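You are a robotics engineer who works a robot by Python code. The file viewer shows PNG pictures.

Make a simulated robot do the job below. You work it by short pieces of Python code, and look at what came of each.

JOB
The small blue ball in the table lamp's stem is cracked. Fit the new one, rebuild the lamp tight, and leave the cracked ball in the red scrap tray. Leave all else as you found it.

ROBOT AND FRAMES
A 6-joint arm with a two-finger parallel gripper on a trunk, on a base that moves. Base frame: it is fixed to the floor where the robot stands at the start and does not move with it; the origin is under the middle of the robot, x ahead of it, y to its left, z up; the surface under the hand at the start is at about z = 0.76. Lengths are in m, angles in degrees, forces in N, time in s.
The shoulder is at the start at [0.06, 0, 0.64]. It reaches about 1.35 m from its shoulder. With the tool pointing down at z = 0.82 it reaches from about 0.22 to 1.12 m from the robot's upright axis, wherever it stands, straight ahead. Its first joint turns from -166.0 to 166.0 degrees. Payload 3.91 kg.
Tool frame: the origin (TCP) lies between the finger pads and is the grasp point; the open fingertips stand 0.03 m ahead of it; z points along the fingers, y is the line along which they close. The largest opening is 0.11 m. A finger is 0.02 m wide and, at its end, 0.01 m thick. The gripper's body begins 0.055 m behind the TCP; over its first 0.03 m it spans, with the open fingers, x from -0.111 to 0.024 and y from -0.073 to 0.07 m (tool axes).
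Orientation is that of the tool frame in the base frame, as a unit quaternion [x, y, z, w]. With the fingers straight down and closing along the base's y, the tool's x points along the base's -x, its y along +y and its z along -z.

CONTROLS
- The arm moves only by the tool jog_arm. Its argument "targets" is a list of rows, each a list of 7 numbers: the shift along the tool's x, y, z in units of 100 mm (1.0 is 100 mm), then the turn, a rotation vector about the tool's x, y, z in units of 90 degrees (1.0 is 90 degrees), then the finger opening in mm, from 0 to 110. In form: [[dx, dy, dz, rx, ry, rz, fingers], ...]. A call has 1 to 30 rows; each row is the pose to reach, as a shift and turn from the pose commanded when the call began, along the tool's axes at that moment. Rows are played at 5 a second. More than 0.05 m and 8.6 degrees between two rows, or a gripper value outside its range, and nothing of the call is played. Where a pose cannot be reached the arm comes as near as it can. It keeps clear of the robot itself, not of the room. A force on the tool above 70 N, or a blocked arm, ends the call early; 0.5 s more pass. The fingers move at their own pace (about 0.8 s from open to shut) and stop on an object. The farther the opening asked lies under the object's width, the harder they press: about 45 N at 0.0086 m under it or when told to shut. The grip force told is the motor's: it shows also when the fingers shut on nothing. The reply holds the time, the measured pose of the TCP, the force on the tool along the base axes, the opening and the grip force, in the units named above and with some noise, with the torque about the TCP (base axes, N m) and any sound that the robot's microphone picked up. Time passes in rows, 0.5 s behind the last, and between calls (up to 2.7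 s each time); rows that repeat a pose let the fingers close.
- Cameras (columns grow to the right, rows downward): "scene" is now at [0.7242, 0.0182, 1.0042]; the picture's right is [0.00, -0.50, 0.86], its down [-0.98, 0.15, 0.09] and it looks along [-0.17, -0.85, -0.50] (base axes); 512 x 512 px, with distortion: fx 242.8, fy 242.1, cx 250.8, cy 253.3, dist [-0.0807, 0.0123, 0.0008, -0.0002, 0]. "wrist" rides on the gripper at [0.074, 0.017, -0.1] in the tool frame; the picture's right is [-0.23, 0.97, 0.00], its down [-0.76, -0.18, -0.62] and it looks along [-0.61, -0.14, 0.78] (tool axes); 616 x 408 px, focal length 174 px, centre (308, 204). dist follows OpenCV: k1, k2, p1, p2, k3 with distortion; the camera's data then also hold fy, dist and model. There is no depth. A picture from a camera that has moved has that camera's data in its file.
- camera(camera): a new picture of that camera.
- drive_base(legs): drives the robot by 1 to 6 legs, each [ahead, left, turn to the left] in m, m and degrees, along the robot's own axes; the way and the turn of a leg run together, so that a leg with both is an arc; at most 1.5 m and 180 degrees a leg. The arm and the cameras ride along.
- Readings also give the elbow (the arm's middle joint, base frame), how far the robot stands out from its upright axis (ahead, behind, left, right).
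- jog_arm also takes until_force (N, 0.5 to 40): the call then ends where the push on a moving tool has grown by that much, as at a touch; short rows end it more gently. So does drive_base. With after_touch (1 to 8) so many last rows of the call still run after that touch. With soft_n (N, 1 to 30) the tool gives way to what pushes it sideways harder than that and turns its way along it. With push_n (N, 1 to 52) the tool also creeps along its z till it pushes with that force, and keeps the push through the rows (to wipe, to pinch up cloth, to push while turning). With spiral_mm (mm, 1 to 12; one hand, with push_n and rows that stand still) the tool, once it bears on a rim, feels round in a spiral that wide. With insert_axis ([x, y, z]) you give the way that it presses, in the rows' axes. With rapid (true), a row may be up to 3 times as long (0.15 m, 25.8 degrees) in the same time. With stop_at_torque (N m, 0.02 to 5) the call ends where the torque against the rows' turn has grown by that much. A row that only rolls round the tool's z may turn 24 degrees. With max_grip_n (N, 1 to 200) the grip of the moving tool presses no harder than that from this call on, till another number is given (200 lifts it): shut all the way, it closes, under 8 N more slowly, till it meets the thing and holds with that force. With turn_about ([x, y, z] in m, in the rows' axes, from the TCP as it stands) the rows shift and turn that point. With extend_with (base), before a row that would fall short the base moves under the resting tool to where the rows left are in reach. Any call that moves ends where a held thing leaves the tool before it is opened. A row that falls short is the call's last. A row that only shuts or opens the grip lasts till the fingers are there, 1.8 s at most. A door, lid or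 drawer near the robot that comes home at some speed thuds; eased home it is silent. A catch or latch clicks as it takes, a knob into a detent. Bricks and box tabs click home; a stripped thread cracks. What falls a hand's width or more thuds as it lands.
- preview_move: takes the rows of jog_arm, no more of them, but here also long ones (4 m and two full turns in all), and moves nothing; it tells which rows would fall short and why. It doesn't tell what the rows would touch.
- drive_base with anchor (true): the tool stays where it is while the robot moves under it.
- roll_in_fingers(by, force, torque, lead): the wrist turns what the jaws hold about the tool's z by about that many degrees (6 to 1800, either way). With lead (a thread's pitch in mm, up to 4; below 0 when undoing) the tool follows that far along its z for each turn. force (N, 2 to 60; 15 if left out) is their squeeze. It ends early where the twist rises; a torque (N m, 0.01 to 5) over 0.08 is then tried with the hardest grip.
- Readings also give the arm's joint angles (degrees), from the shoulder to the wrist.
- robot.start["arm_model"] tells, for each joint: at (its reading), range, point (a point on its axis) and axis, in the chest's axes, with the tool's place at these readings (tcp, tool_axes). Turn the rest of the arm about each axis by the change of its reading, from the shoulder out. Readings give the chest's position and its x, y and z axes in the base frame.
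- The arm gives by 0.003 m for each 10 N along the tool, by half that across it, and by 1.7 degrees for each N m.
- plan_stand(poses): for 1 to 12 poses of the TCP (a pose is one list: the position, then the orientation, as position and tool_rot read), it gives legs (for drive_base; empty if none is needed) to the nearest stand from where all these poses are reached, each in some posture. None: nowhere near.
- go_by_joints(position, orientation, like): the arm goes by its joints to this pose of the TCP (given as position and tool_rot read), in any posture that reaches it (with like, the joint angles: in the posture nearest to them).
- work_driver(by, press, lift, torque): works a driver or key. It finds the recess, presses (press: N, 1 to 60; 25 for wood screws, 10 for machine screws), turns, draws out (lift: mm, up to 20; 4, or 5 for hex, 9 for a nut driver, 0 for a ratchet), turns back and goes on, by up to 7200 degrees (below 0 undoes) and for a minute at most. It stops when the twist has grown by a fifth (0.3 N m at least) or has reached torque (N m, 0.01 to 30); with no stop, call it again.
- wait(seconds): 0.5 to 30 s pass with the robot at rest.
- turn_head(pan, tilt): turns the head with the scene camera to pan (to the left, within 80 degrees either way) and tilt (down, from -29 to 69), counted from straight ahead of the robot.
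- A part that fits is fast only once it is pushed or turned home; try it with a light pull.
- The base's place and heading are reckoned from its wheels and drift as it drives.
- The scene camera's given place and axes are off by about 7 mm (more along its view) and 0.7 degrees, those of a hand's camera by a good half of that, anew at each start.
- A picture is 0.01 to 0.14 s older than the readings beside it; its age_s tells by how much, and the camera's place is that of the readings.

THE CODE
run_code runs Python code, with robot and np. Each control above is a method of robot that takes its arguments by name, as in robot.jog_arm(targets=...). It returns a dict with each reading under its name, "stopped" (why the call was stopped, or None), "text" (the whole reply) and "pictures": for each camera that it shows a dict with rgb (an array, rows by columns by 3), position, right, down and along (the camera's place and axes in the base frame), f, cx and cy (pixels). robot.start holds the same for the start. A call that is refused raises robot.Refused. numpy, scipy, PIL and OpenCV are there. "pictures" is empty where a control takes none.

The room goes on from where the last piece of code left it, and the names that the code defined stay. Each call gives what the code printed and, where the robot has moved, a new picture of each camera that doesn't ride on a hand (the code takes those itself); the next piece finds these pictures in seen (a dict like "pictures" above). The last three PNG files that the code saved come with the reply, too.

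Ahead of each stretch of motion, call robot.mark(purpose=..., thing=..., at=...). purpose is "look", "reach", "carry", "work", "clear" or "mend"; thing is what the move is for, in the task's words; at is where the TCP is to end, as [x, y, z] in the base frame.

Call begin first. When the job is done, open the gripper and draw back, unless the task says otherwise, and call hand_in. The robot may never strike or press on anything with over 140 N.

Request:
begin()

```text
The code runs in /workdir/runs/start0.
t: 0.0
position: [0.6316, 0.1057, 0.9246]
tool_rot: [0.0, 1.0, 0.0, 0.0]
force: [-0.2, -0.3, 0.2]
wrist_torque: [-0.01, 0.01, 0.04]
gripper_width: 0.11
gripper_force: 0.0
joint angles: [-10.5, -0.8, 0.0, 106.2, 0.0, 74.5, 10.5]
elbow: [0.0949, 0.0035, 1.2313]
robot x, y, heading: [-0.0007, -0.0012, 0.3]
stands out: [0.752, 0.305, 0.305, 0.305]
chest position: [0.0613, -0.0007, 0.6388]
chest axes: [[1.0, 0.0, -0.0029], [0.0, 1.0, -0.0004], [0.0029, 0.0004, 1.0]]
head pan, tilt: [-59.8, 9.9]
at 0 s; pictures: scene
```

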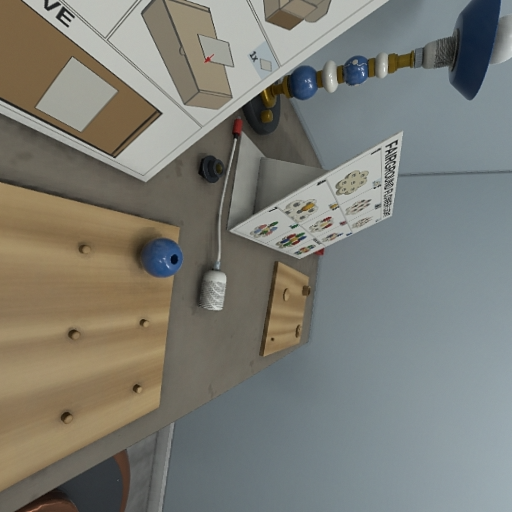

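```python
import numpy as np, cv2
from PIL import Image
print({k:v for k,v in robot.start.items() if k not in ('pictures',)})
s=robot.camera(camera='scene'); w=robot.camera(camera='wrist')
for r in (s,w):
    for k,p in r['pictures'].items():
        print(k,{a:b for a,b in p.items() if a!='rgb'})
ps=s['pictures']['scene']; pw=w['pictures']['wrist']
Image.fromarray(ps['rgb']).rotate(90,expand=True).resize((1280,1280),Image.LANCZOS).save('s.png')
Image.fromarray(pw['rgb']).resize((1232,816),Image.LANCZOS).save('w.png')
```

```text
{'stopped': None, 'text': 't: 0.0\nposition: [0.6316, 0.1057, 0.9246]\ntool_rot: [0.0, 1.0, 0.0, 0.0]\nforce: [-0.2, -0.3, 0.2]\nwrist_torque: [-0.01, 0.01, 0.04]\ngripper_width: 0.11\ngripper_force: 0.0\njoint angles: [-10.5, -0.8, 0.0, 106.2, 0.0, 74.5, 10.5]\nelbow: [0.0949, 0.0035, 1.2313]\nrobot x, y, heading: [-0.0007, -0.0012, 0.3]\nstands out: [0.752, 0.305, 0.305, 0.305]\nchest position: [0.0613, -0.0007, 0.6388]\nchest axes: [[1.0, 0.0, -0.0029], [0.0, 1.0, -0.0004], [0.0029, 0.0004, 1.0]]\nhead pan, tilt: [-59.8, 9.9]', 't': 0.0, 'position': [0.6316, 0.1057, 0.9246], 'tool_rot': [0.0, 1.0, 0.0, 0.0], 'force': [-0.2, -0.3, 0.2], 'wrist_torque': [-0.01, 0.01, 0.04], 'gripper_width': 0.11, 'gripper_force': 0.0, 'joint angles': [-10.5, -0.8, 0.0, 106.2, 0.0, 74.5, 10.5], 'elbow': [0.0949, 0.0035, 1.2313], 'robot x, y, heading': [-0.0007, -0.0012, 0.3], 'stands out': [0.752, 0.305, 0.305, 0.305], 'chest position': [0.0613, -0.0007, 0.6388], 'chest axes': [[1.0, 0.0, -0.0029], [0.0, 1.0, -0.0004], [0.0029, 0.0004, 1.0]], 'head pan, tilt': [-59.8, 9.9], 'arm_model': {'at': [-10.47, -0.79, 0.0, 106.21, -0.03, 74.47, 10.48], 'range': [[-164.0, 164.0], [-84.0, 118.0], [0.0, 0.0], [2.0, 147.0], [-164.0, 164.0], [-115.0, 115.0], [-172.0, 172.0]],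 'point': [[-0.0014, -0.0002, -0.1493], [-0.0019, -0.0002, 0.0007], [-0.0048, -0.0007, 0.1785], [0.0339, 0.0065, 0.5942], [0.2119, 0.0394, 0.5927], [0.5649, 0.1046, 0.4948], [0.5653, 0.1047, 0.4248]], 'axis': [[0.0029, 0.0004, -1.0], [-0.1818, 0.9833, -0.0002], [0.0, 0.0, 0.0], [-0.1818, 0.9833, -0.0002], [0.9487, 0.1753, -0.2631], [-0.1819, 0.9833, -0.0006], [0.0049, 0.0003, -1.0]], 'slides': [False, False, False, False, False, False, False], 'tcp': [0.5659, 0.1047, 0.2898], 'tool_axes': [[-1.0, 0.0, -0.0049], [0.0, 1.0, 0.0003], [0.0049, 0.0003, -1.0]]}}
scene {'position': array([0.7242, 0.0182, 1.0042]), 'right': array([ 0.0009, -0.503 ,  0.8643]), 'down': array([-0.985 ,  0.1487,  0.0875]), 'along': array([-0.1726, -0.8514, -0.4954]), 'f': 242.8, 'cx': 250.8, 'cy': 253.3, 'fy': 242.1, 'dist': array([-0.0807,  0.0123,  0.0008, -0.0002,  0.    ]), 'model': 'radial', 'age_s': 0.024}
wrist {'position': array([0.559 , 0.1227, 1.0261]), 'right': array([ 2.282e-01,  9.736e-01, -9.000e-04]), 'down': array([ 0.7632, -0.1782,  0.621 ]), 'along': array([ 0.6045, -0.1424, -0.7838]), 'f': 173.8, 'cx': 308.0, 'cy': 204.0, 'age_s': 0.023}
at 0 s; pictures: s.png, w.png
```

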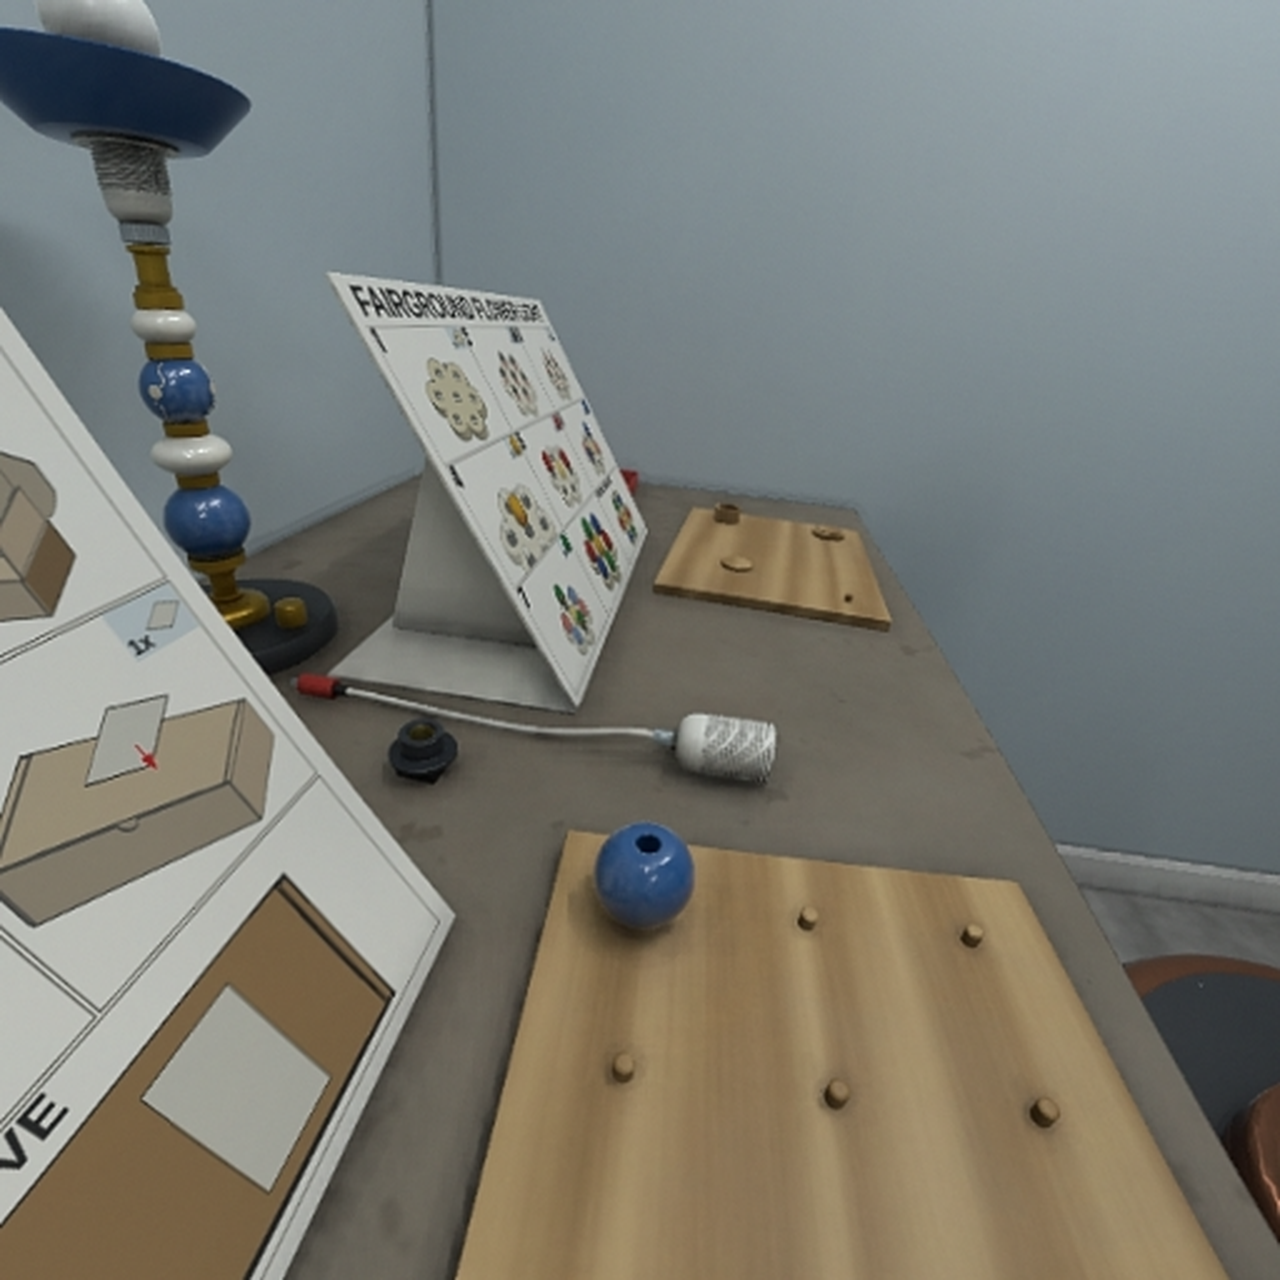

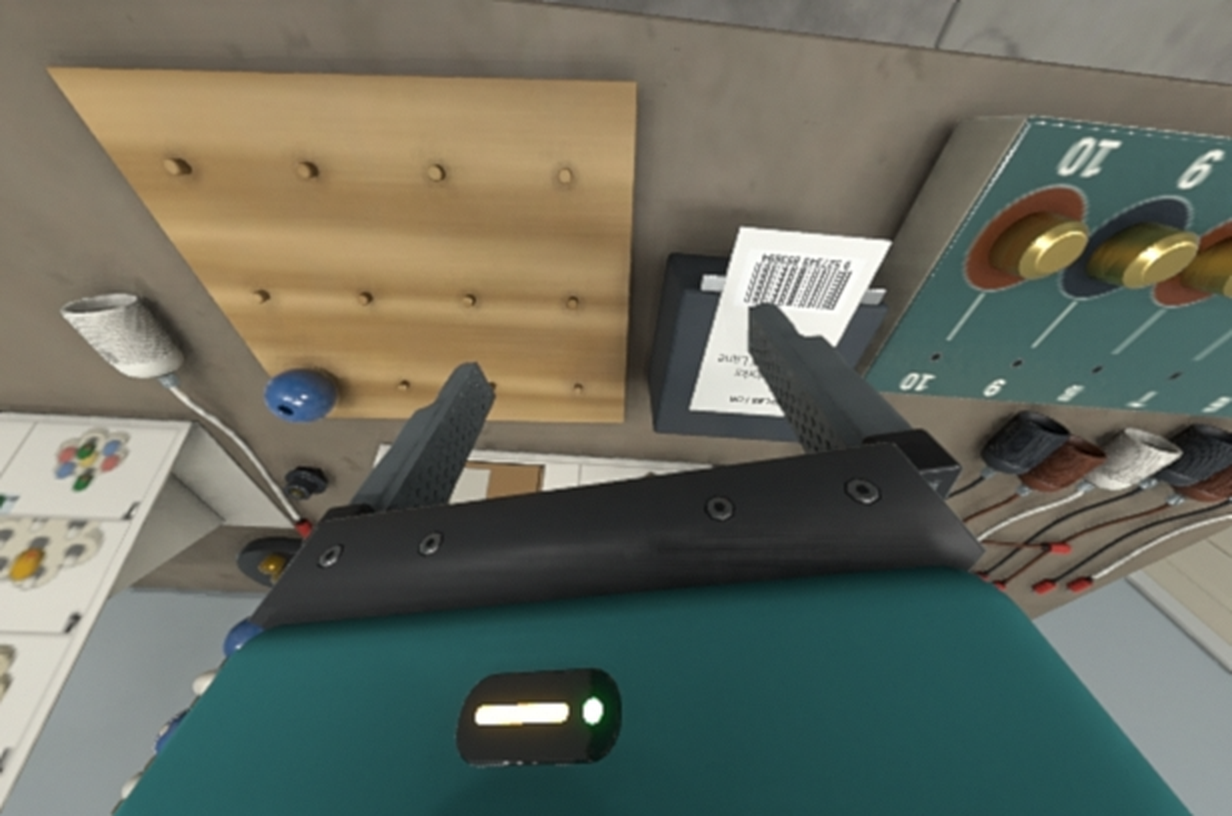

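```python
from scipy.spatial.transform import Rotation as Rot
np.set_printoptions(precision=4,suppress=True)
def Kmat(p): return np.array([[p['f'],0,p['cx']],[0,p.get('fy',p['f']),p['cy']],[0,0,1.]])
def Rc(p): return np.stack([p['right'],p['down'],p['along']],1)
def ray(p,u,v):
    d=np.array(p.get('dist',np.zeros(5)),float)
    x=cv2.undistortPointsIter(np.array([[[u,v]]],float),Kmat(p),d,None,None,(3,50,1e-9))[0,0]
    r=Rc(p)@np.array([x[0],x[1],1.]); return r/np.linalg.norm(r)
def onz(p,u,v,z):
    r=ray(p,u,v); o=np.array(p['position']); return o+r*(z-o[2])/r[2]
def proj(p,X):
    X=np.atleast_2d(np.array(X,float)); c=(X-np.array(p['position']))@Rc(p)
    uv,_=cv2.projectPoints(c,np.zeros(3),np.zeros(3),Kmat(p),np.array(p.get('dist',np.zeros(5)),float))
    return uv[:,0,:]
def tri(obs):
    A=np.zeros((3,3));b=np.zeros(3)
    for p,u,v in obs:
        r=ray(p,u,v);M=np.eye(3)-np.outer(r,r);A+=M;b+=M@np.array(p['position'])
    X=np.linalg.solve(A,b)
    return X,[np.round(proj(p,X)[0]-[u,v],1) for p,u,v in obs]
def rs(x,y,s=2.5): # rotated, scaled scene picture -> raw pixel
    return (511-((y+.5)/s-.5),(x+.5)/s-.5)
def virt(p,target,fov=40,size=900,up=(0,0,1),h=None):
    # upright pinhole view from the same place
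    a=np.array(target,float)-p['position'];a/=np.linalg.norm(a)
    r=np.cross(a,up);r/=np.linalg.norm(r);d=np.cross(a,r)
    h=h or size
    f=size/2/np.tan(np.radians(fov/2))
    q=dict(position=np.array(p['position']),right=r,down=d,along=a,f=f,cx=(size-1)/2,cy=(h-1)/2)
    R=Rc(q).T@Rc(p)
    mx,my=cv2.initUndistortRectifyMap(Kmat(p),np.array(p.get('dist',np.zeros(5)),float),R,Kmat(q),(size,h),cv2.CV_32FC1)
    q['rgb']=cv2.remap(p['rgb'],mx,my,cv2.INTER_CUBIC)
    return q
def save(q,n): Image.fromarray(q['rgb'] if isinstance(q,dict) else q).save(n)
P0s,P0w=ps,pw
print('new ball',tri([(ps,*rs(645,876)),(pw,301/2,395/2)]))
print('board corner',tri([(ps,*rs(1018,882)),(pw,49/2,68/2)]))
print('peg',tri([(ps,*rs(973,934)),(pw,173/2,166/2)]))
print('peg',tri([(ps,*rs(1046,1109)),(pw,304/2,170/2)]))
print('peg',tri([(ps,*rs(838,1091)),(pw,364/2,298/2)]))
print('big ball',tri([(ps,*rs(207,521)),(pw,243/2,640/2)]))
for n,xy in dict(b2a=(654,590),b2b=(890,628),b2c=(860,530),b2d=(692,510),tray=(630,492),tabc=(860,508),tabe=(1280,1260),card1=(578,710),card2=(648,530),card3=(330,675),cardB=(455,915)).items():
    print(n,onz(ps,*rs(*xy),0.76))
save(virt(ps,[0.93,-0.42,1.0],70,1100),'v.png')
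```

```text
new ball (array([ 0.6691, -0.1657,  0.7883]), [array([7. , 2.7]), array([ 6.5, -0.8])])
board corner (array([ 0.4679, -0.1559,  0.769 ]), [array([4.9, 1.1]), array([11.1,  2.4])])
peg (array([ 0.5178, -0.1279,  0.7745]), [array([6.5, 1.5]), array([10. ,  1.5])])
peg (array([ 0.5373, -0.0543,  0.7761]), [array([8.5, 1.3]), array([8.1, 1.8])])
peg (array([ 0.6124, -0.0731,  0.7742]), [array([8.1, 2.1]), array([5.8, 0.5])])
big ball (array([ 0.9995, -0.5275,  0.8307]), [array([5.4, 2. ]), array([ 5.8, -3.7])])
b2a [ 0.6006 -0.5225  0.76  ]
b2b [ 0.3818 -0.4464  0.76  ]
b2c [ 0.2605 -0.7446  0.76  ]
b2d [ 0.4951 -0.8004  0.76  ]
tray [ 0.5731 -0.8797  0.76  ]
tabc [ 0.2018 -0.8584  0.76  ]
tabe [0.481  0.0019 0.76  ]
card1 [ 0.6904 -0.3213  0.76  ]
card2 [ 0.5753 -0.7055  0.76  ]
card3 [ 0.8657 -0.3674  0.76  ]
cardB [ 0.758  -0.1631  0.76  ]
at 0 s; pictures: v.png
```

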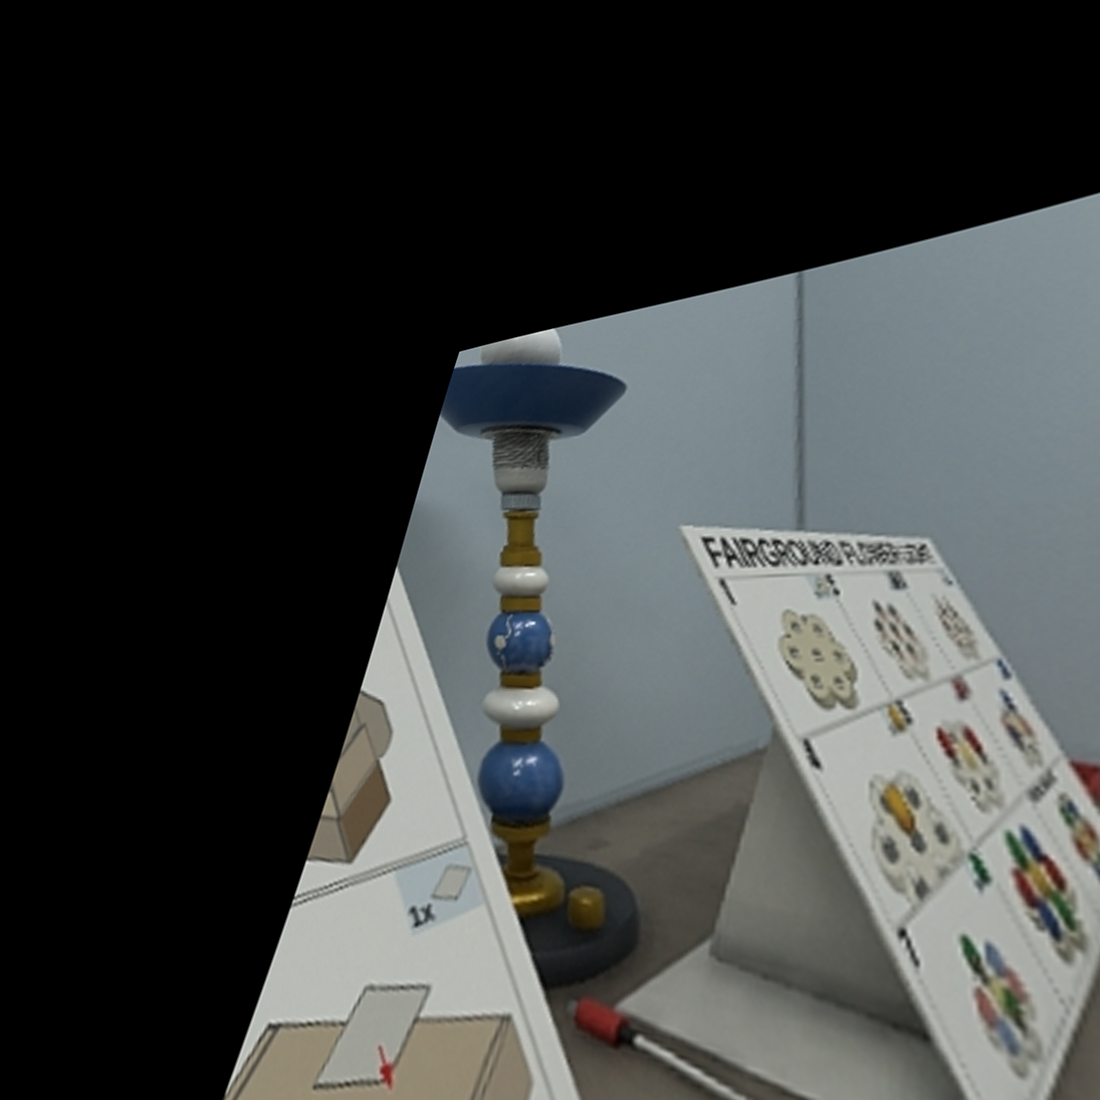

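```python
robot.mark(purpose='look',thing='table lamp',at=[0.6316,0.1057,0.9246])
r=robot.turn_head(pan=-40,tilt=-8)
print(r['text'])
p=robot.camera(camera='scene')['pictures']['scene'];P1s=p
print({a:b for a,b in p.items() if a!='rgb'})
save(virt(p,p['position']+p['along'],105,1200),'v.png')
```

```text
t: 1.2
position: [0.6314, 0.1057, 0.9247]
tool_rot: [0.0, 1.0, 0.0, 0.0]
force: [0.0, 0.8, -0.1]
wrist_torque: [0.01, -0.03, 0.02]
gripper_width: 0.11
gripper_force: 0.0
joint angles: [-10.5, -0.8, 0.0, 106.2, 0.0, 74.5, 10.5]
elbow: [0.0992, 0.0069, 1.2324]
robot x, y, heading: [-0.0007, -0.0012, 0.3]
stands out: [0.769, 0.305, 0.305, 0.305]
chest position: [0.0613, -0.0007, 0.6388]
chest axes: [[1.0, 0.0, -0.0029], [0.0, 1.0, -0.0004], [0.0029, 0.0004, 1.0]]
head pan, tilt: [-40.0, -7.8]
{'position': array([0.7546, 0.0452, 0.983 ]), 'right': array([ 0.0013, -0.7655,  0.6435]), 'down': array([-0.9908, -0.0879, -0.1025]), 'along': array([ 0.1351, -0.6374, -0.7586]), 'f': 242.8, 'cx': 250.8, 'cy': 253.3, 'fy': 242.1, 'dist': array([-0.0807,  0.0123,  0.0008, -0.0002,  0.    ]), 'model': 'radial', 'age_s': 0.026}
at 1 s; pictures: scene, v.png
```

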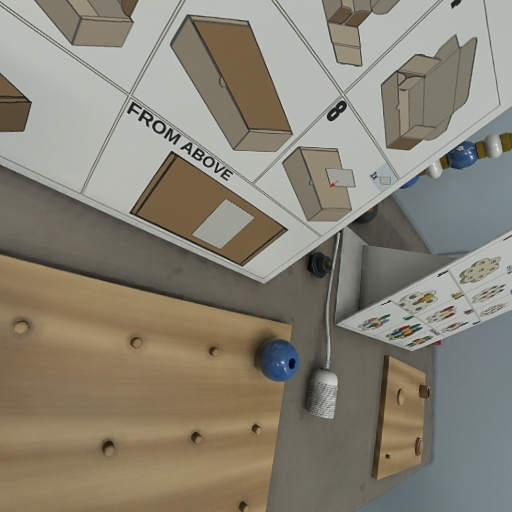

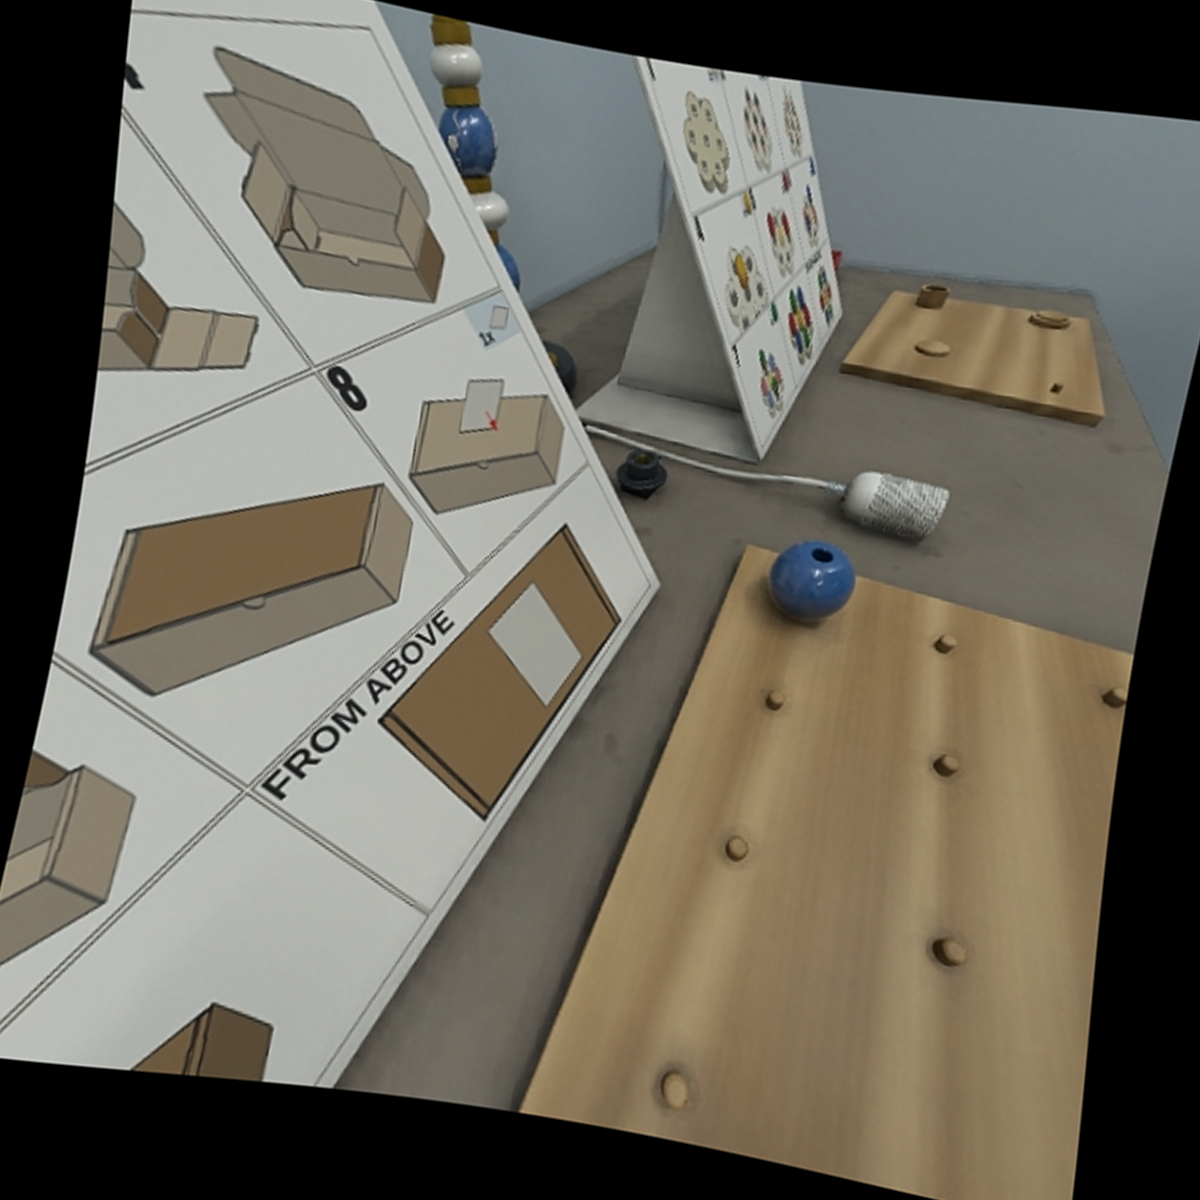

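```python
def Rdown(yaw):
    return Rot.from_euler('z',yaw,degrees=True)*Rot.from_quat([0,1,0,0])
def pose(p,yaw): return list(map(float,p))+list(map(float,Rdown(yaw).as_quat()))
for z in (1.1,1.15,1.2,1.25,1.3,1.4):
    r=robot.plan_stand(poses=[pose([0.93,-0.465,z],-20)])
    print(z,{k:v for k,v in r.items() if k not in('pictures','text')} if 0 else r['text'])
r=robot.plan_stand(poses=[pose([0.93,-0.465,1.22],-20),pose([0.93,-0.465,0.93],-20),pose([0.67,-0.16,0.8],-20),pose([0.45,-0.62,0.8],-20),pose([0.6,-0.9,0.82],-20)])
print(r)
o=tri([(P0s,*rs(177,389)),(P1s,463,155)]);print(o)
```

```text
1.1 legs: [[0.15, -0.225, 0.0]]
1.15 legs: [[0.15, -0.225, 0.0]]
1.2 legs: [[0.15, -0.225, 0.0]]
1.25 legs: None
1.3 legs: None
1.4 legs: None
{'stopped': None, 'text': 'legs: None', 'legs': None, 'pictures': {}}
(array([ 0.9646, -0.4439,  0.9418]), [array([ 1.3, -1.3]), array([-1.3,  1.3])])
at 1 s; pictures: scene
```

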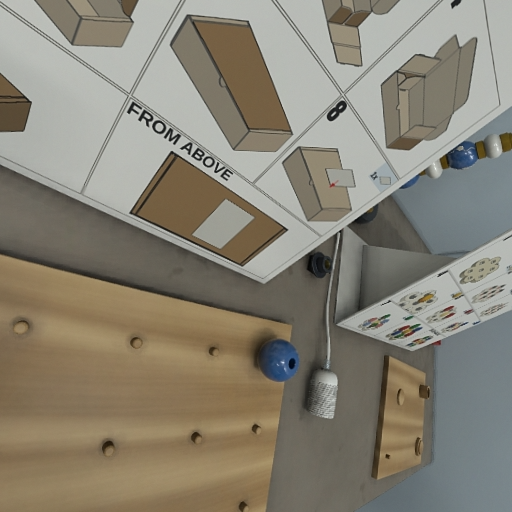

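```python
AM=robot.start['arm_model']
idx=[0,1,3,4,5,6]
q0=np.array(AM['at']);PT=np.array(AM['point']);AX=np.array(AM['axis']);RNG=np.array(AM['range'])
def fk(q,full=False):
    R=np.eye(3);t=np.zeros(3);pts=[]
    for k,i in enumerate(idx):
        pts.append(R@PT[i]+t)
        Ri=Rot.from_rotvec(AX[i]/np.linalg.norm(AX[i])*np.radians(q[k]-q0[i])).as_matrix()
        t=t+R@(PT[i]-Ri@PT[i]);R=R@Ri
    p=R@np.array(AM['tcp'])+t;Rt=R@np.array(AM['tool_axes']).T
    return (p,Rt,pts) if full else (p,Rt)
from scipy.optimize import least_squares
def ik(p,Rt,base=(0,0,0),qs=None):
    Rb=Rot.from_euler('z',base[2],degrees=True).as_matrix()
    pc=Rb.T@(np.array(p)-[base[0],base[1],0])-[0.062,0,0.6388];Rc_=Rb.T@Rt
    def f(q):
        a,B=fk(q);return np.r_[a-pc,0.3*Rot.from_matrix(B@Rc_.T).as_rotvec()]
    s=least_squares(f,q0[idx] if qs is None else qs,x_scale=50)
    return s.x,np.abs(s.fun).max()
for d in (0.6,0.7,0.75,0.8,0.85,0.9,0.95):
    print(d,[ (z,np.round(ik([d,0,z],Rdown(0).as_matrix())[0][[1,2,4]]).tolist()) for z in (1.1,1.15,1.2,1.25)])
for P in ([1.5,-0.3,0.9],[1.3,-0.6,0.9],[1.8,0,0.9],[0.96,-0.444,1.2],[0.96,-0.444,1.22],[0.96,-0.444,1.235]):
    print(P,robot.plan_stand(poses=[pose(P,-20)])['text'])
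```

```text
0.6 [(1.1, [-5.0, 92.0, 93.0]), (1.15, [-4.0, 86.0, 98.0]), (1.2, [-3.0, 79.0, 103.0]), (1.25, [-1.0, 72.0, 109.0])]
0.7 [(1.1, [5.0, 82.0, 93.0]), (1.15, [6.0, 75.0, 99.0]), (1.2, [8.0, 68.0, 105.0]), (1.25, [10.0, 59.0, 111.0])]
0.75 [(1.1, [10.0, 75.0, 95.0]), (1.15, [11.0, 69.0, 100.0]), (1.2, [13.0, 61.0, 106.0]), (1.25, [16.0, 51.0, 113.0])]
0.8 [(1.1, [15.0, 68.0, 96.0]), (1.15, [17.0, 61.0, 102.0]), (1.2, [19.0, 52.0, 109.0]), (1.25, [23.0, 41.0, 117.0])]
0.85 [(1.1, [21.0, 60.0, 99.0]), (1.15, [23.0, 52.0, 105.0]), (1.2, [26.0, 41.0, 113.0]), (1.25, [33.0, 23.0, 124.0])]
0.9 [(1.1, [28.0, 50.0, 102.0]), (1.15, [31.0, 40.0, 110.0]), (1.2, [37.0, 22.0, 121.0]), (1.25, [41.0, 9.0, 128.0])]
0.95 [(1.1, [36.0, 37.0, 108.0]), (1.15, [44.0, 16.0, 121.0]), (1.2, [45.0, 9.0, 124.0]), (1.25, [43.0, 9.0, 123.0])]
[1.5, -0.3, 0.9] legs: None
[1.3, -0.6, 0.9] legs: None
[1.8, 0, 0.9] legs: None
[0.96, -0.444, 1.2] legs: None
[0.96, -0.444, 1.22] legs: None
[0.96, -0.444, 1.235] legs: None
at 1 s; pictures: scene
```

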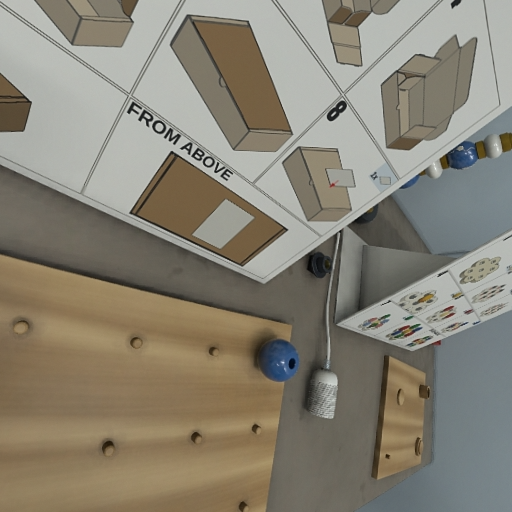

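```python
class S: pass
st=S(); st.p=np.array(r0p:=[0.6315,0.1057,0.9246]); st.R=Rot.from_quat([0,1,0,0]); st.g=110.; st.last=None
def sync(r):
    st.p=np.array(r['position']);st.R=Rot.from_quat(r['tool_rot']);st.last=r
def yaw_of(R):
    x=R.apply([-1,0,0]);return np.degrees(np.arctan2(x[1],x[0]))
def brief(r):
    R=Rot.from_quat(r['tool_rot'])
    extra=[l for l in r['text'].split('\n') if l.split(':')[0] not in ('t','position','tool_rot','force','wrist_torque','gripper_width','gripper_force','joint angles','elbow','robot x, y, heading','stands out','chest position','chest axes','head pan, tilt')]
    print('t',r['t'],'p',r['position'],'yaw %.1f'%yaw_of(R),'z',np.round(R.apply([0,0,1]),3),'F',r['force'],'T',r['wrist_torque'],'w',r['gripper_width'],r['gripper_force'],'q',r['joint angles'],'stop',r['stopped'],extra)
def rows_for(poses):
    out=[]
    for p,R,g in poses:
        d=st.R.inv().apply(np.array(p)-st.p)/0.1; rv=np.degrees((st.R.inv()*R).as_rotvec())/90
        out.append([*map(float,d),*map(float,rv),float(g)])
    return out
def play(poses,quiet=False,**kw):
    r=None
    for i in range(0,len(poses),30):
        ch=poses[i:i+30]
        r=robot.jog_arm(targets=rows_for(ch),**kw); st.last=r
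        if r['stopped'] or any(k in kw for k in('push_n','soft_n')):
            sync(r); st.g=ch[-1][2]
            if r['stopped']: break
        else: st.p,st.R,st.g=np.array(ch[-1][0],float),ch[-1][1],ch[-1][2]
    if not quiet: brief(r)
    return r
def plan(wps,yaw=None,g=None,v=0.04,w=7.5,rad=0.04,yspan=(0,1),gspan=(0,0.6),R1=None):
    # rounded polyline through wps, eased; yaw and fingers change on the way
    P=[st.p.copy()]+[np.array(x,float) for x in wps]
    pts=[P[0]]
    for i in range(1,len(P)-1):
        a,b,c=P[i-1],P[i],P[i+1];la,lc=np.linalg.norm(b-a),np.linalg.norm(c-b)
        rr=rad[i-1] if hasattr(rad,'__len__') else rad
        ra=min(rr,la*(0.95 if i==1 else .5));rc=min(rr,lc*(0.95 if i==len(P)-2 else .5))
        s_,e_=b+(a-b)/la*ra,b+(c-b)/lc*rc
        for t in np.linspace(0,1,15): pts.append((1-t)**2*s_+2*t*(1-t)*b+t*t*e_)
    pts.append(P[-1]);pts=np.array(pts)
    L=np.r_[0,np.cumsum(np.linalg.norm(np.diff(pts,axis=0),axis=1))]
    if R1 is None: R1=st.R if yaw is None else Rdown(yaw)
    rv=(R1*st.R.inv()).as_rotvec();ang=np.degrees(np.linalg.norm(rv))
    g=st.g if g is None else g
    n=max(2,int(np.ceil(max(L[-1]/v,ang/w/(yspan[1]-yspan[0])))))
    m=min(3,n)
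    vel=np.r_[np.linspace(0,1,m+1)[1:-1],np.ones(n-m+1),np.linspace(1,0,m+1)[1:-1]]
    s=np.cumsum(vel)/vel.sum()
    out=[]
    for u in s:
        p=np.array([np.interp(u*L[-1],L,pts[:,k]) for k in range(3)]) if L[-1]>1e-6 else P[-1]
        a=np.clip((u-yspan[0])/(yspan[1]-yspan[0]),0,1);b=np.clip((u-gspan[0])/(gspan[1]-gspan[0]),0,1)
        out.append((p,Rot.from_rotvec(rv*a)*st.R,st.g+(g-st.g)*b))
    return out
def go(wps,yaw=None,g=None,kw={},**k): return play(plan(wps,yaw,g,**k),**kw)
def cam(c): return robot.camera(camera=c)['pictures'][c]
robot.mark(purpose='reach',thing='bulb of the table lamp',at=[0.60,0.08,1.2])
r=go([[0.60,0.08,1.2]])
P2s=cam('scene');P2w=cam('wrist')
print({a:b for a,b in P2s.items() if a!='rgb'})
save(virt(P2s,P2s['position']+P2s['along'],105,1200),'v.png')
save(cv2.resize(P2w['rgb'][::-1,::-1],None,fx=2,fy=2,interpolation=cv2.INTER_CUBIC),'w.png')
```

```text
t 4.2 p [0.6008, 0.0794, 1.2011] yaw 0.0 z [ 0.  0. -1.] F [-0.2, 0.1, 0.9] T [0.01, 0.01, -0.02] w 0.11 0.0 q [-8.4, -2.3, 0.0, 78.7, 0.0, 103.6, 8.4] stop None ["joints allow a turn about the tool's z of: [150.0, -160.0]"]
{'position': array([0.7241, 0.0192, 1.2588]), 'right': array([ 0.0014, -0.7656,  0.6433]), 'down': array([-0.9908, -0.088 , -0.1025]), 'along': array([ 0.135 , -0.6372, -0.7587]), 'f': 242.8, 'cx': 250.8, 'cy': 253.3, 'fy': 242.1, 'dist': array([-0.0807,  0.0123,  0.0008, -0.0002,  0.    ]), 'model': 'radial', 'age_s': 0.05}
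at 4 s; pictures: scene, v.png, w.png
```

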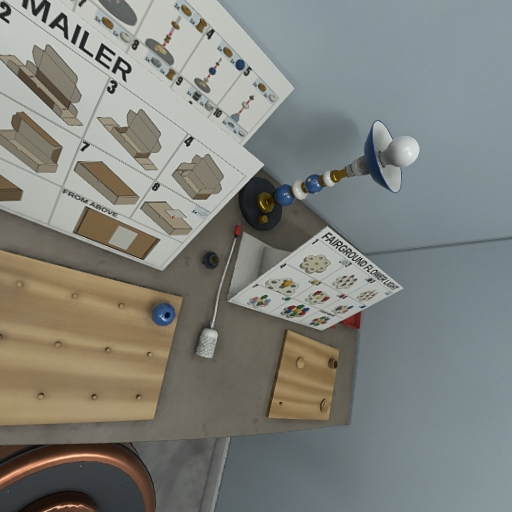

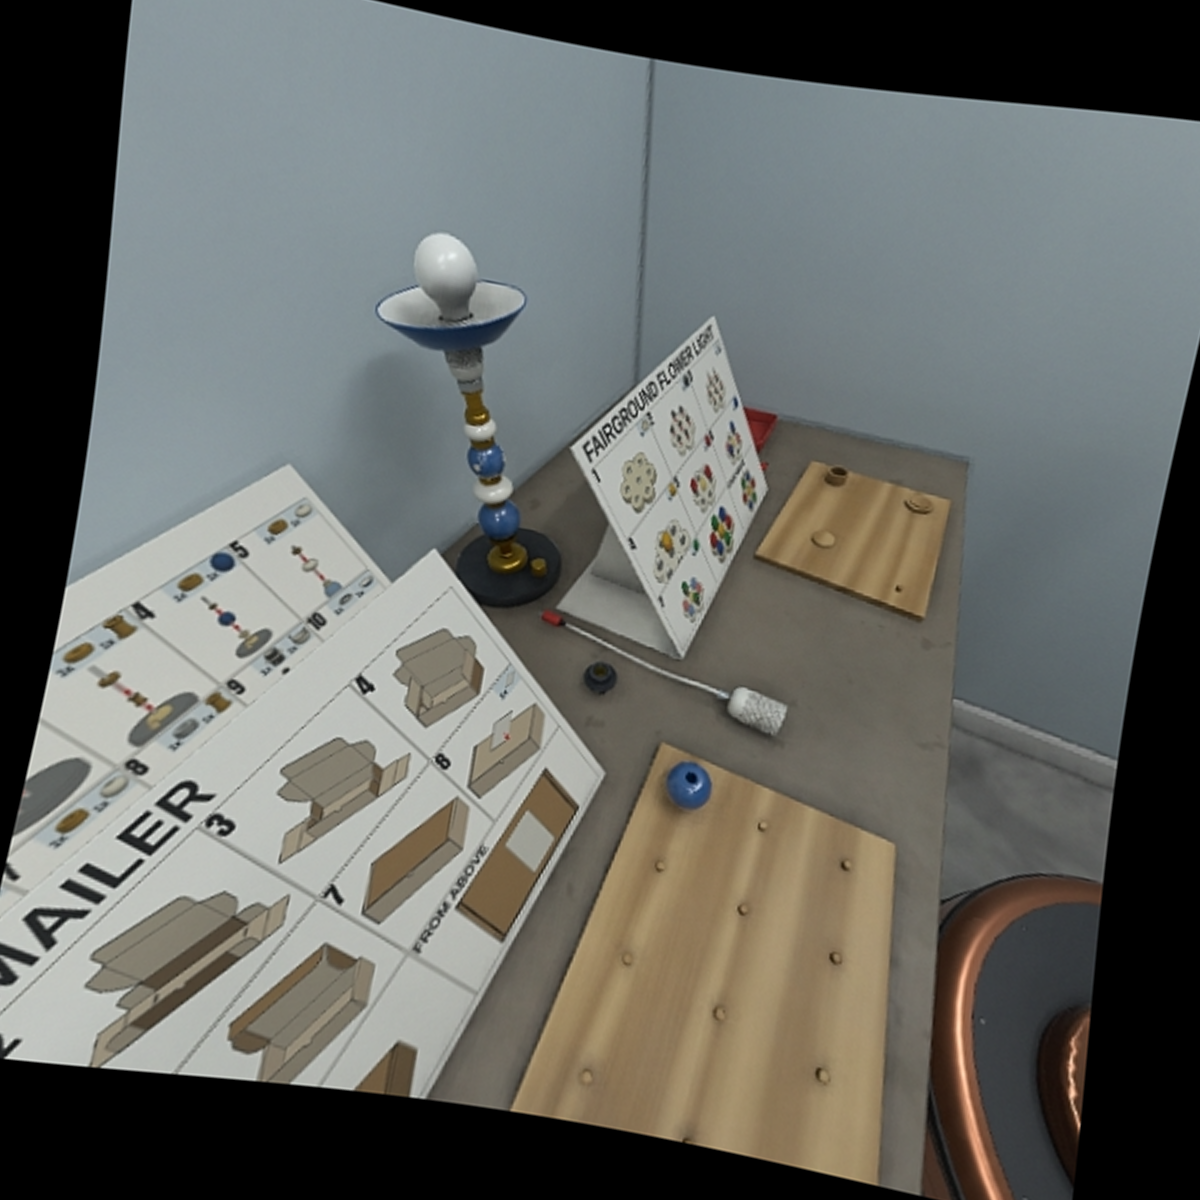

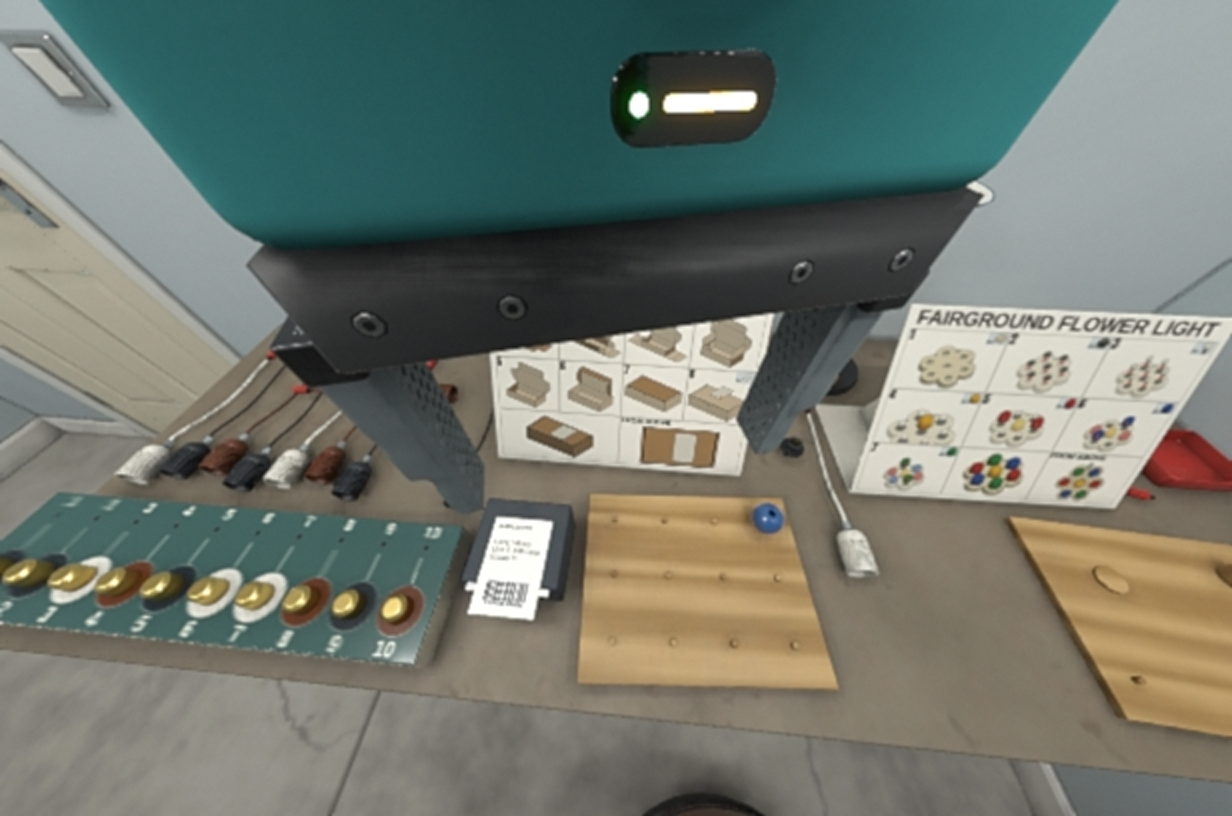

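```python
V2=virt(P2s,P2s['position']+P2s['along'],105,1200)
V0=virt(P0s,[0.93,-0.42,1.0],70,1100)
print('cracked',tri([(V2,486,461),(V0,520,643)]))
print('big',tri([(V2,499,519),(V0,521,781)]))
print('knob',tri([(V2,539,566),(V0,586,905)]))
print('cardtop',tri([(V2,571,446),(V0,681,526)]))
print('cardtop2',tri([(V2,715,317),(V0,934,538)]))
print('newball',tri([(V2,689,785),(P0s,*rs(645,876))]))
print('boardc',tri([(V2,895,843),(P0s,*rs(1018,882))]))
print('board2',tri([(V2,922,614),(P0s,*rs(890,622))]))
print('tablec',tri([(V2,969,459),(P0s,*rs(860,508))]))
a=virt(P2s,[0.95,-0.45,0.99],50,1100);save(a,'v.png')
b=virt(P2s,onz(V2,190,650,0.98),55,1200);save(b,'v2.png')
```

```text
cracked (array([ 0.9642, -0.4432,  0.9378]), [array([ 1.3, -0.2]), array([-2.4, -0. ])])
big (array([ 0.9634, -0.4432,  0.8462]), [array([ 1.1, -0.2]), array([-2.2,  0. ])])
knob (array([ 0.9084, -0.4263,  0.7816]), [array([ 0.1, -0. ]), array([-0.3, -0. ])])
cardtop (array([ 0.8359, -0.3771,  1.0128]), [array([ 0.9, -0. ]), array([-1.7, -0. ])])
cardtop2 (array([ 0.7129, -0.7787,  1.0085]), [array([1. , 0.1]), array([-1.9, -0. ])])
newball (array([ 0.6716, -0.1557,  0.7882]), [array([-2.1, -1. ]), array([-0.3,  2. ])])
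boardc (array([ 0.4648, -0.1533,  0.76  ]), [array([-1.6, -2.1]), array([-0.9,  1.5])])
board2 (array([ 0.3632, -0.4745,  0.7521]), [array([-0.1, -0.1]), array([-0. ,  0.1])])
tablec (array([ 0.1629, -0.9322,  0.7402]), [array([2.3, 0.9]), array([ 0.2, -1. ])])
at 4 s; pictures: v.png, v2.png
```

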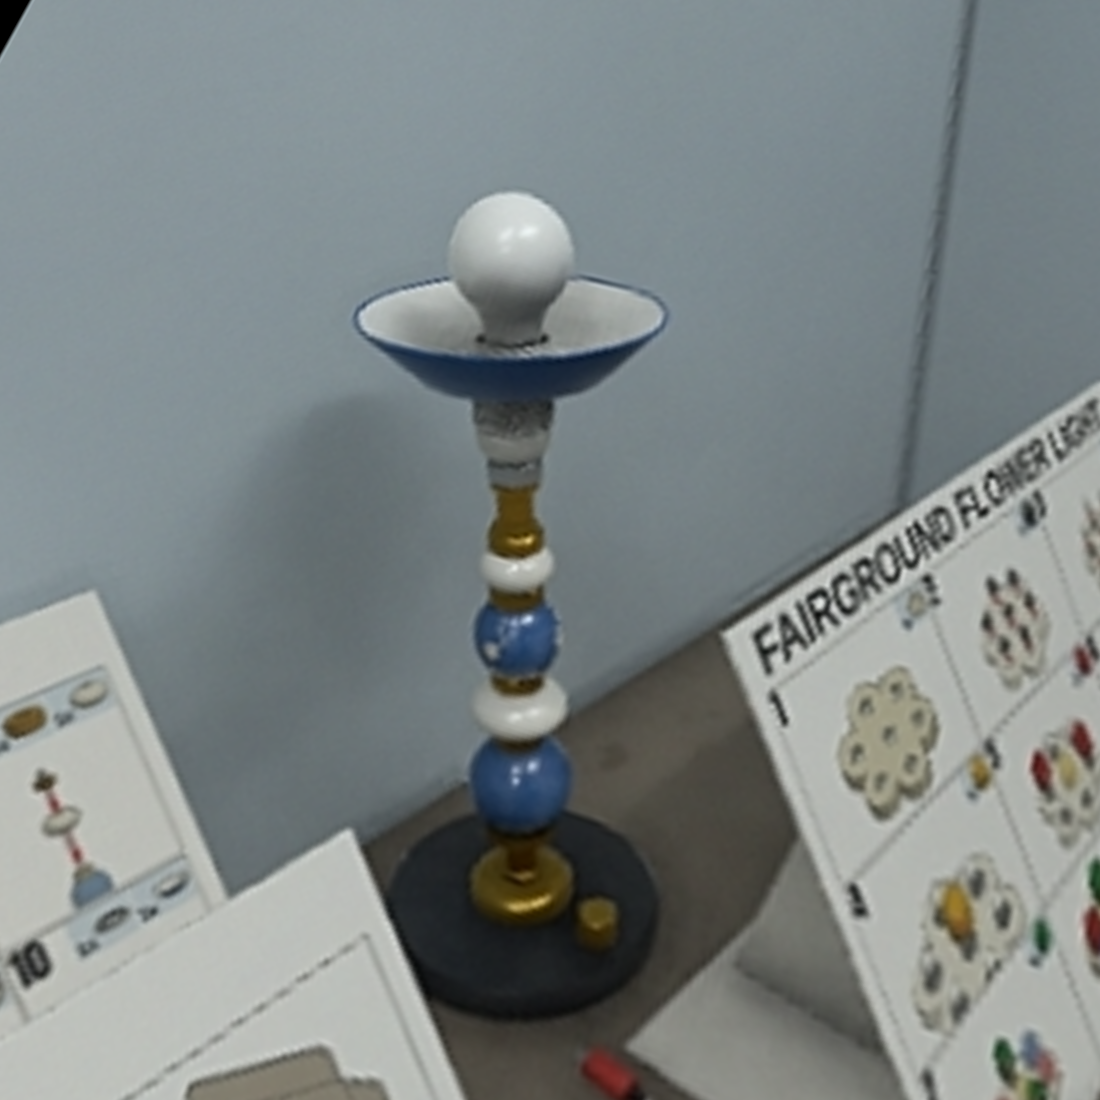

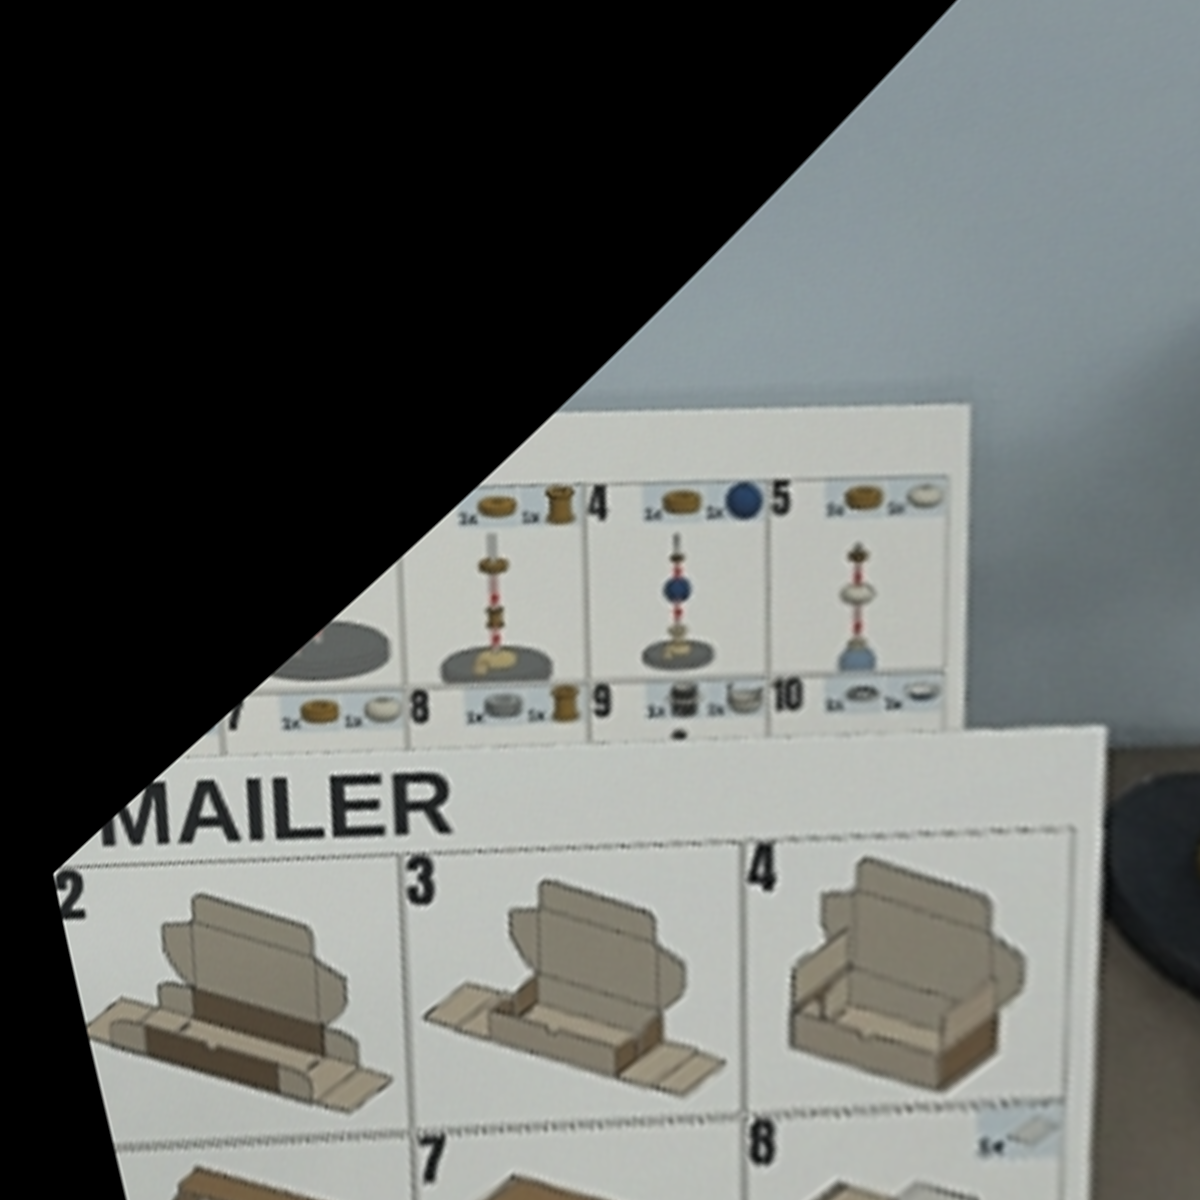

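```python
def onaxis(p,u,v,xy):
    r=ray(p,u,v);o=np.array(p['position']);h=r[:2];t=((np.array(xy)-o[:2])@h)/(h@h)
    X=o+t*r;n=np.array([h[1],-h[0]])/np.linalg.norm(h)
    return round(X[2],4),round((X[:2]-xy)@n,4)
L=np.array([0.964,-0.443])
for n,uv in dict(bulbtop=(512,191),bl=(449,253),br=(575,253),shl=(354,317),shr=(670,317),basel=(385,905),baser=(660,905)).items(): print(n,onaxis(a,*uv,L))
for n,uv in dict(shr=(627,387),shbr=(587,430),shellr=(549,450),shelll=(493,450),capTop=(547,470),capbot=(540,492),nutbot=(539,510),nutl=(501,502),neckr=(534,530),neckbot=(540,553),sp=(540,565),discr=(549,580),discl=(493,580),discb=(540,597),spb=(540,610),ballr=(553,643),balll=(487,643),ballb=(540,674)).items(): print(n,onaxis(V0,*uv,L))
V2w=dict(P2w)
def wf(x,y,s=2): return (615-((x+.5)/s-.5),407-((y+.5)/s-.5))
for z in (0.745,0.76):
    E=np.array([onz(V2,*uv,z) for uv in ((969,459),(954,700),(938,920),(922,1190))]+[onz(P2w,*wf(*uv),z) for uv in ((10,651),(400,693),(800,736),(1200,779))]);print(E)
    print(np.polyfit(E[:4,1],E[:4,0],1),np.polyfit(E[4:,1],E[4:,0],1))
for P in ([0.964,-0.443,1.15],[0.964,-0.443,1.17],[0.964,-0.443,1.19]):
  for y in (-20,-110,70):
    print(P,y,robot.plan_stand(poses=[pose(P,y)])['text'])
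```

```text
bulbtop (np.float64(1.1633), np.float64(-0.0004))
bl (np.float64(1.1374), np.float64(-0.0284))
br (np.float64(1.1369), np.float64(0.0269))
shl (np.float64(1.1115), np.float64(-0.0715))
shr (np.float64(1.1102), np.float64(0.0696))
basel (np.float64(0.7689), np.float64(-0.0797))
baser (np.float64(0.7644), np.float64(0.08))
shr (np.float64(1.1056), np.float64(0.0718))
shbr (np.float64(1.0783), np.float64(0.0457))
shellr (np.float64(1.0654), np.float64(0.0207))
shelll (np.float64(1.0653), np.float64(-0.0163))
capTop (np.float64(1.0522), np.float64(0.0193))
capbot (np.float64(1.0377), np.float64(0.0147))
nutbot (np.float64(1.0258), np.float64(0.0141))
nutl (np.float64(1.0311), np.float64(-0.011))
neckr (np.float64(1.0126), np.float64(0.0107))
neckbot (np.float64(0.9974), np.float64(0.0147))
sp (np.float64(0.9894), np.float64(0.0147))
discr (np.float64(0.9795), np.float64(0.0207))
discl (np.float64(0.9796), np.float64(-0.0163))
discb (np.float64(0.9683), np.float64(0.0147))
spb (np.float64(0.9596), np.float64(0.0147))
ballr (np.float64(0.9378), np.float64(0.0233))
balll (np.float64(0.938), np.float64(-0.0203))
ballb (np.float64(0.9172), np.float64(0.0147))
[[ 0.1716 -0.926   0.745 ]
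 [ 0.3519 -0.3428  0.745 ]
 [ 0.4301 -0.0965  0.745 ]
 [ 0.4817  0.0739  0.745 ]
 [ 0.7366  0.8583  0.745 ]
 [ 0.5767  0.3555  0.745 ]
 [ 0.4305 -0.1047  0.745 ]
 [ 0.2993 -0.5176  0.745 ]]
[0.3107 0.4591] [0.3178 0.4638]
[[ 0.1877 -0.8984  0.76  ]
 [ 0.3628 -0.3323  0.76  ]
 [ 0.4386 -0.0931  0.76  ]
 [ 0.4888  0.0723  0.76  ]
 [ 0.7309  0.8378  0.76  ]
 [ 0.5754  0.3485  0.76  ]
 [ 0.4331 -0.0993  0.76  ]
 [ 0.3054 -0.501   0.76  ]]
[0.3107 0.4667] [0.3178 0.4646]
[0.964, -0.443, 1.15] -20 legs: [[0.15, -0.225, 0.0]]
[0.964, -0.443, 1.15] -110 legs: [[0.15, -0.225, 0.0]]
[0.964, -0.443, 1.15] 70 legs: [[0.15, -0.225, 0.0]]
[0.964, -0.443, 1.17] -20 legs: [[0.15, -0.225, 0.0]]
[0.964, -0.443, 1.17] -110 legs: [[0.15, -0.225, 0.0]]
[0.964, -0.443, 1.17] 70 legs: [[0.15, -0.225, 0.0]]
[0.964, -0.443, 1.19] -20 legs: None
[0.964, -0.443, 1.19] -110 legs: None
[0.964, -0.443, 1.19] 70 legs: None
at 4 s; pictures: scene
```

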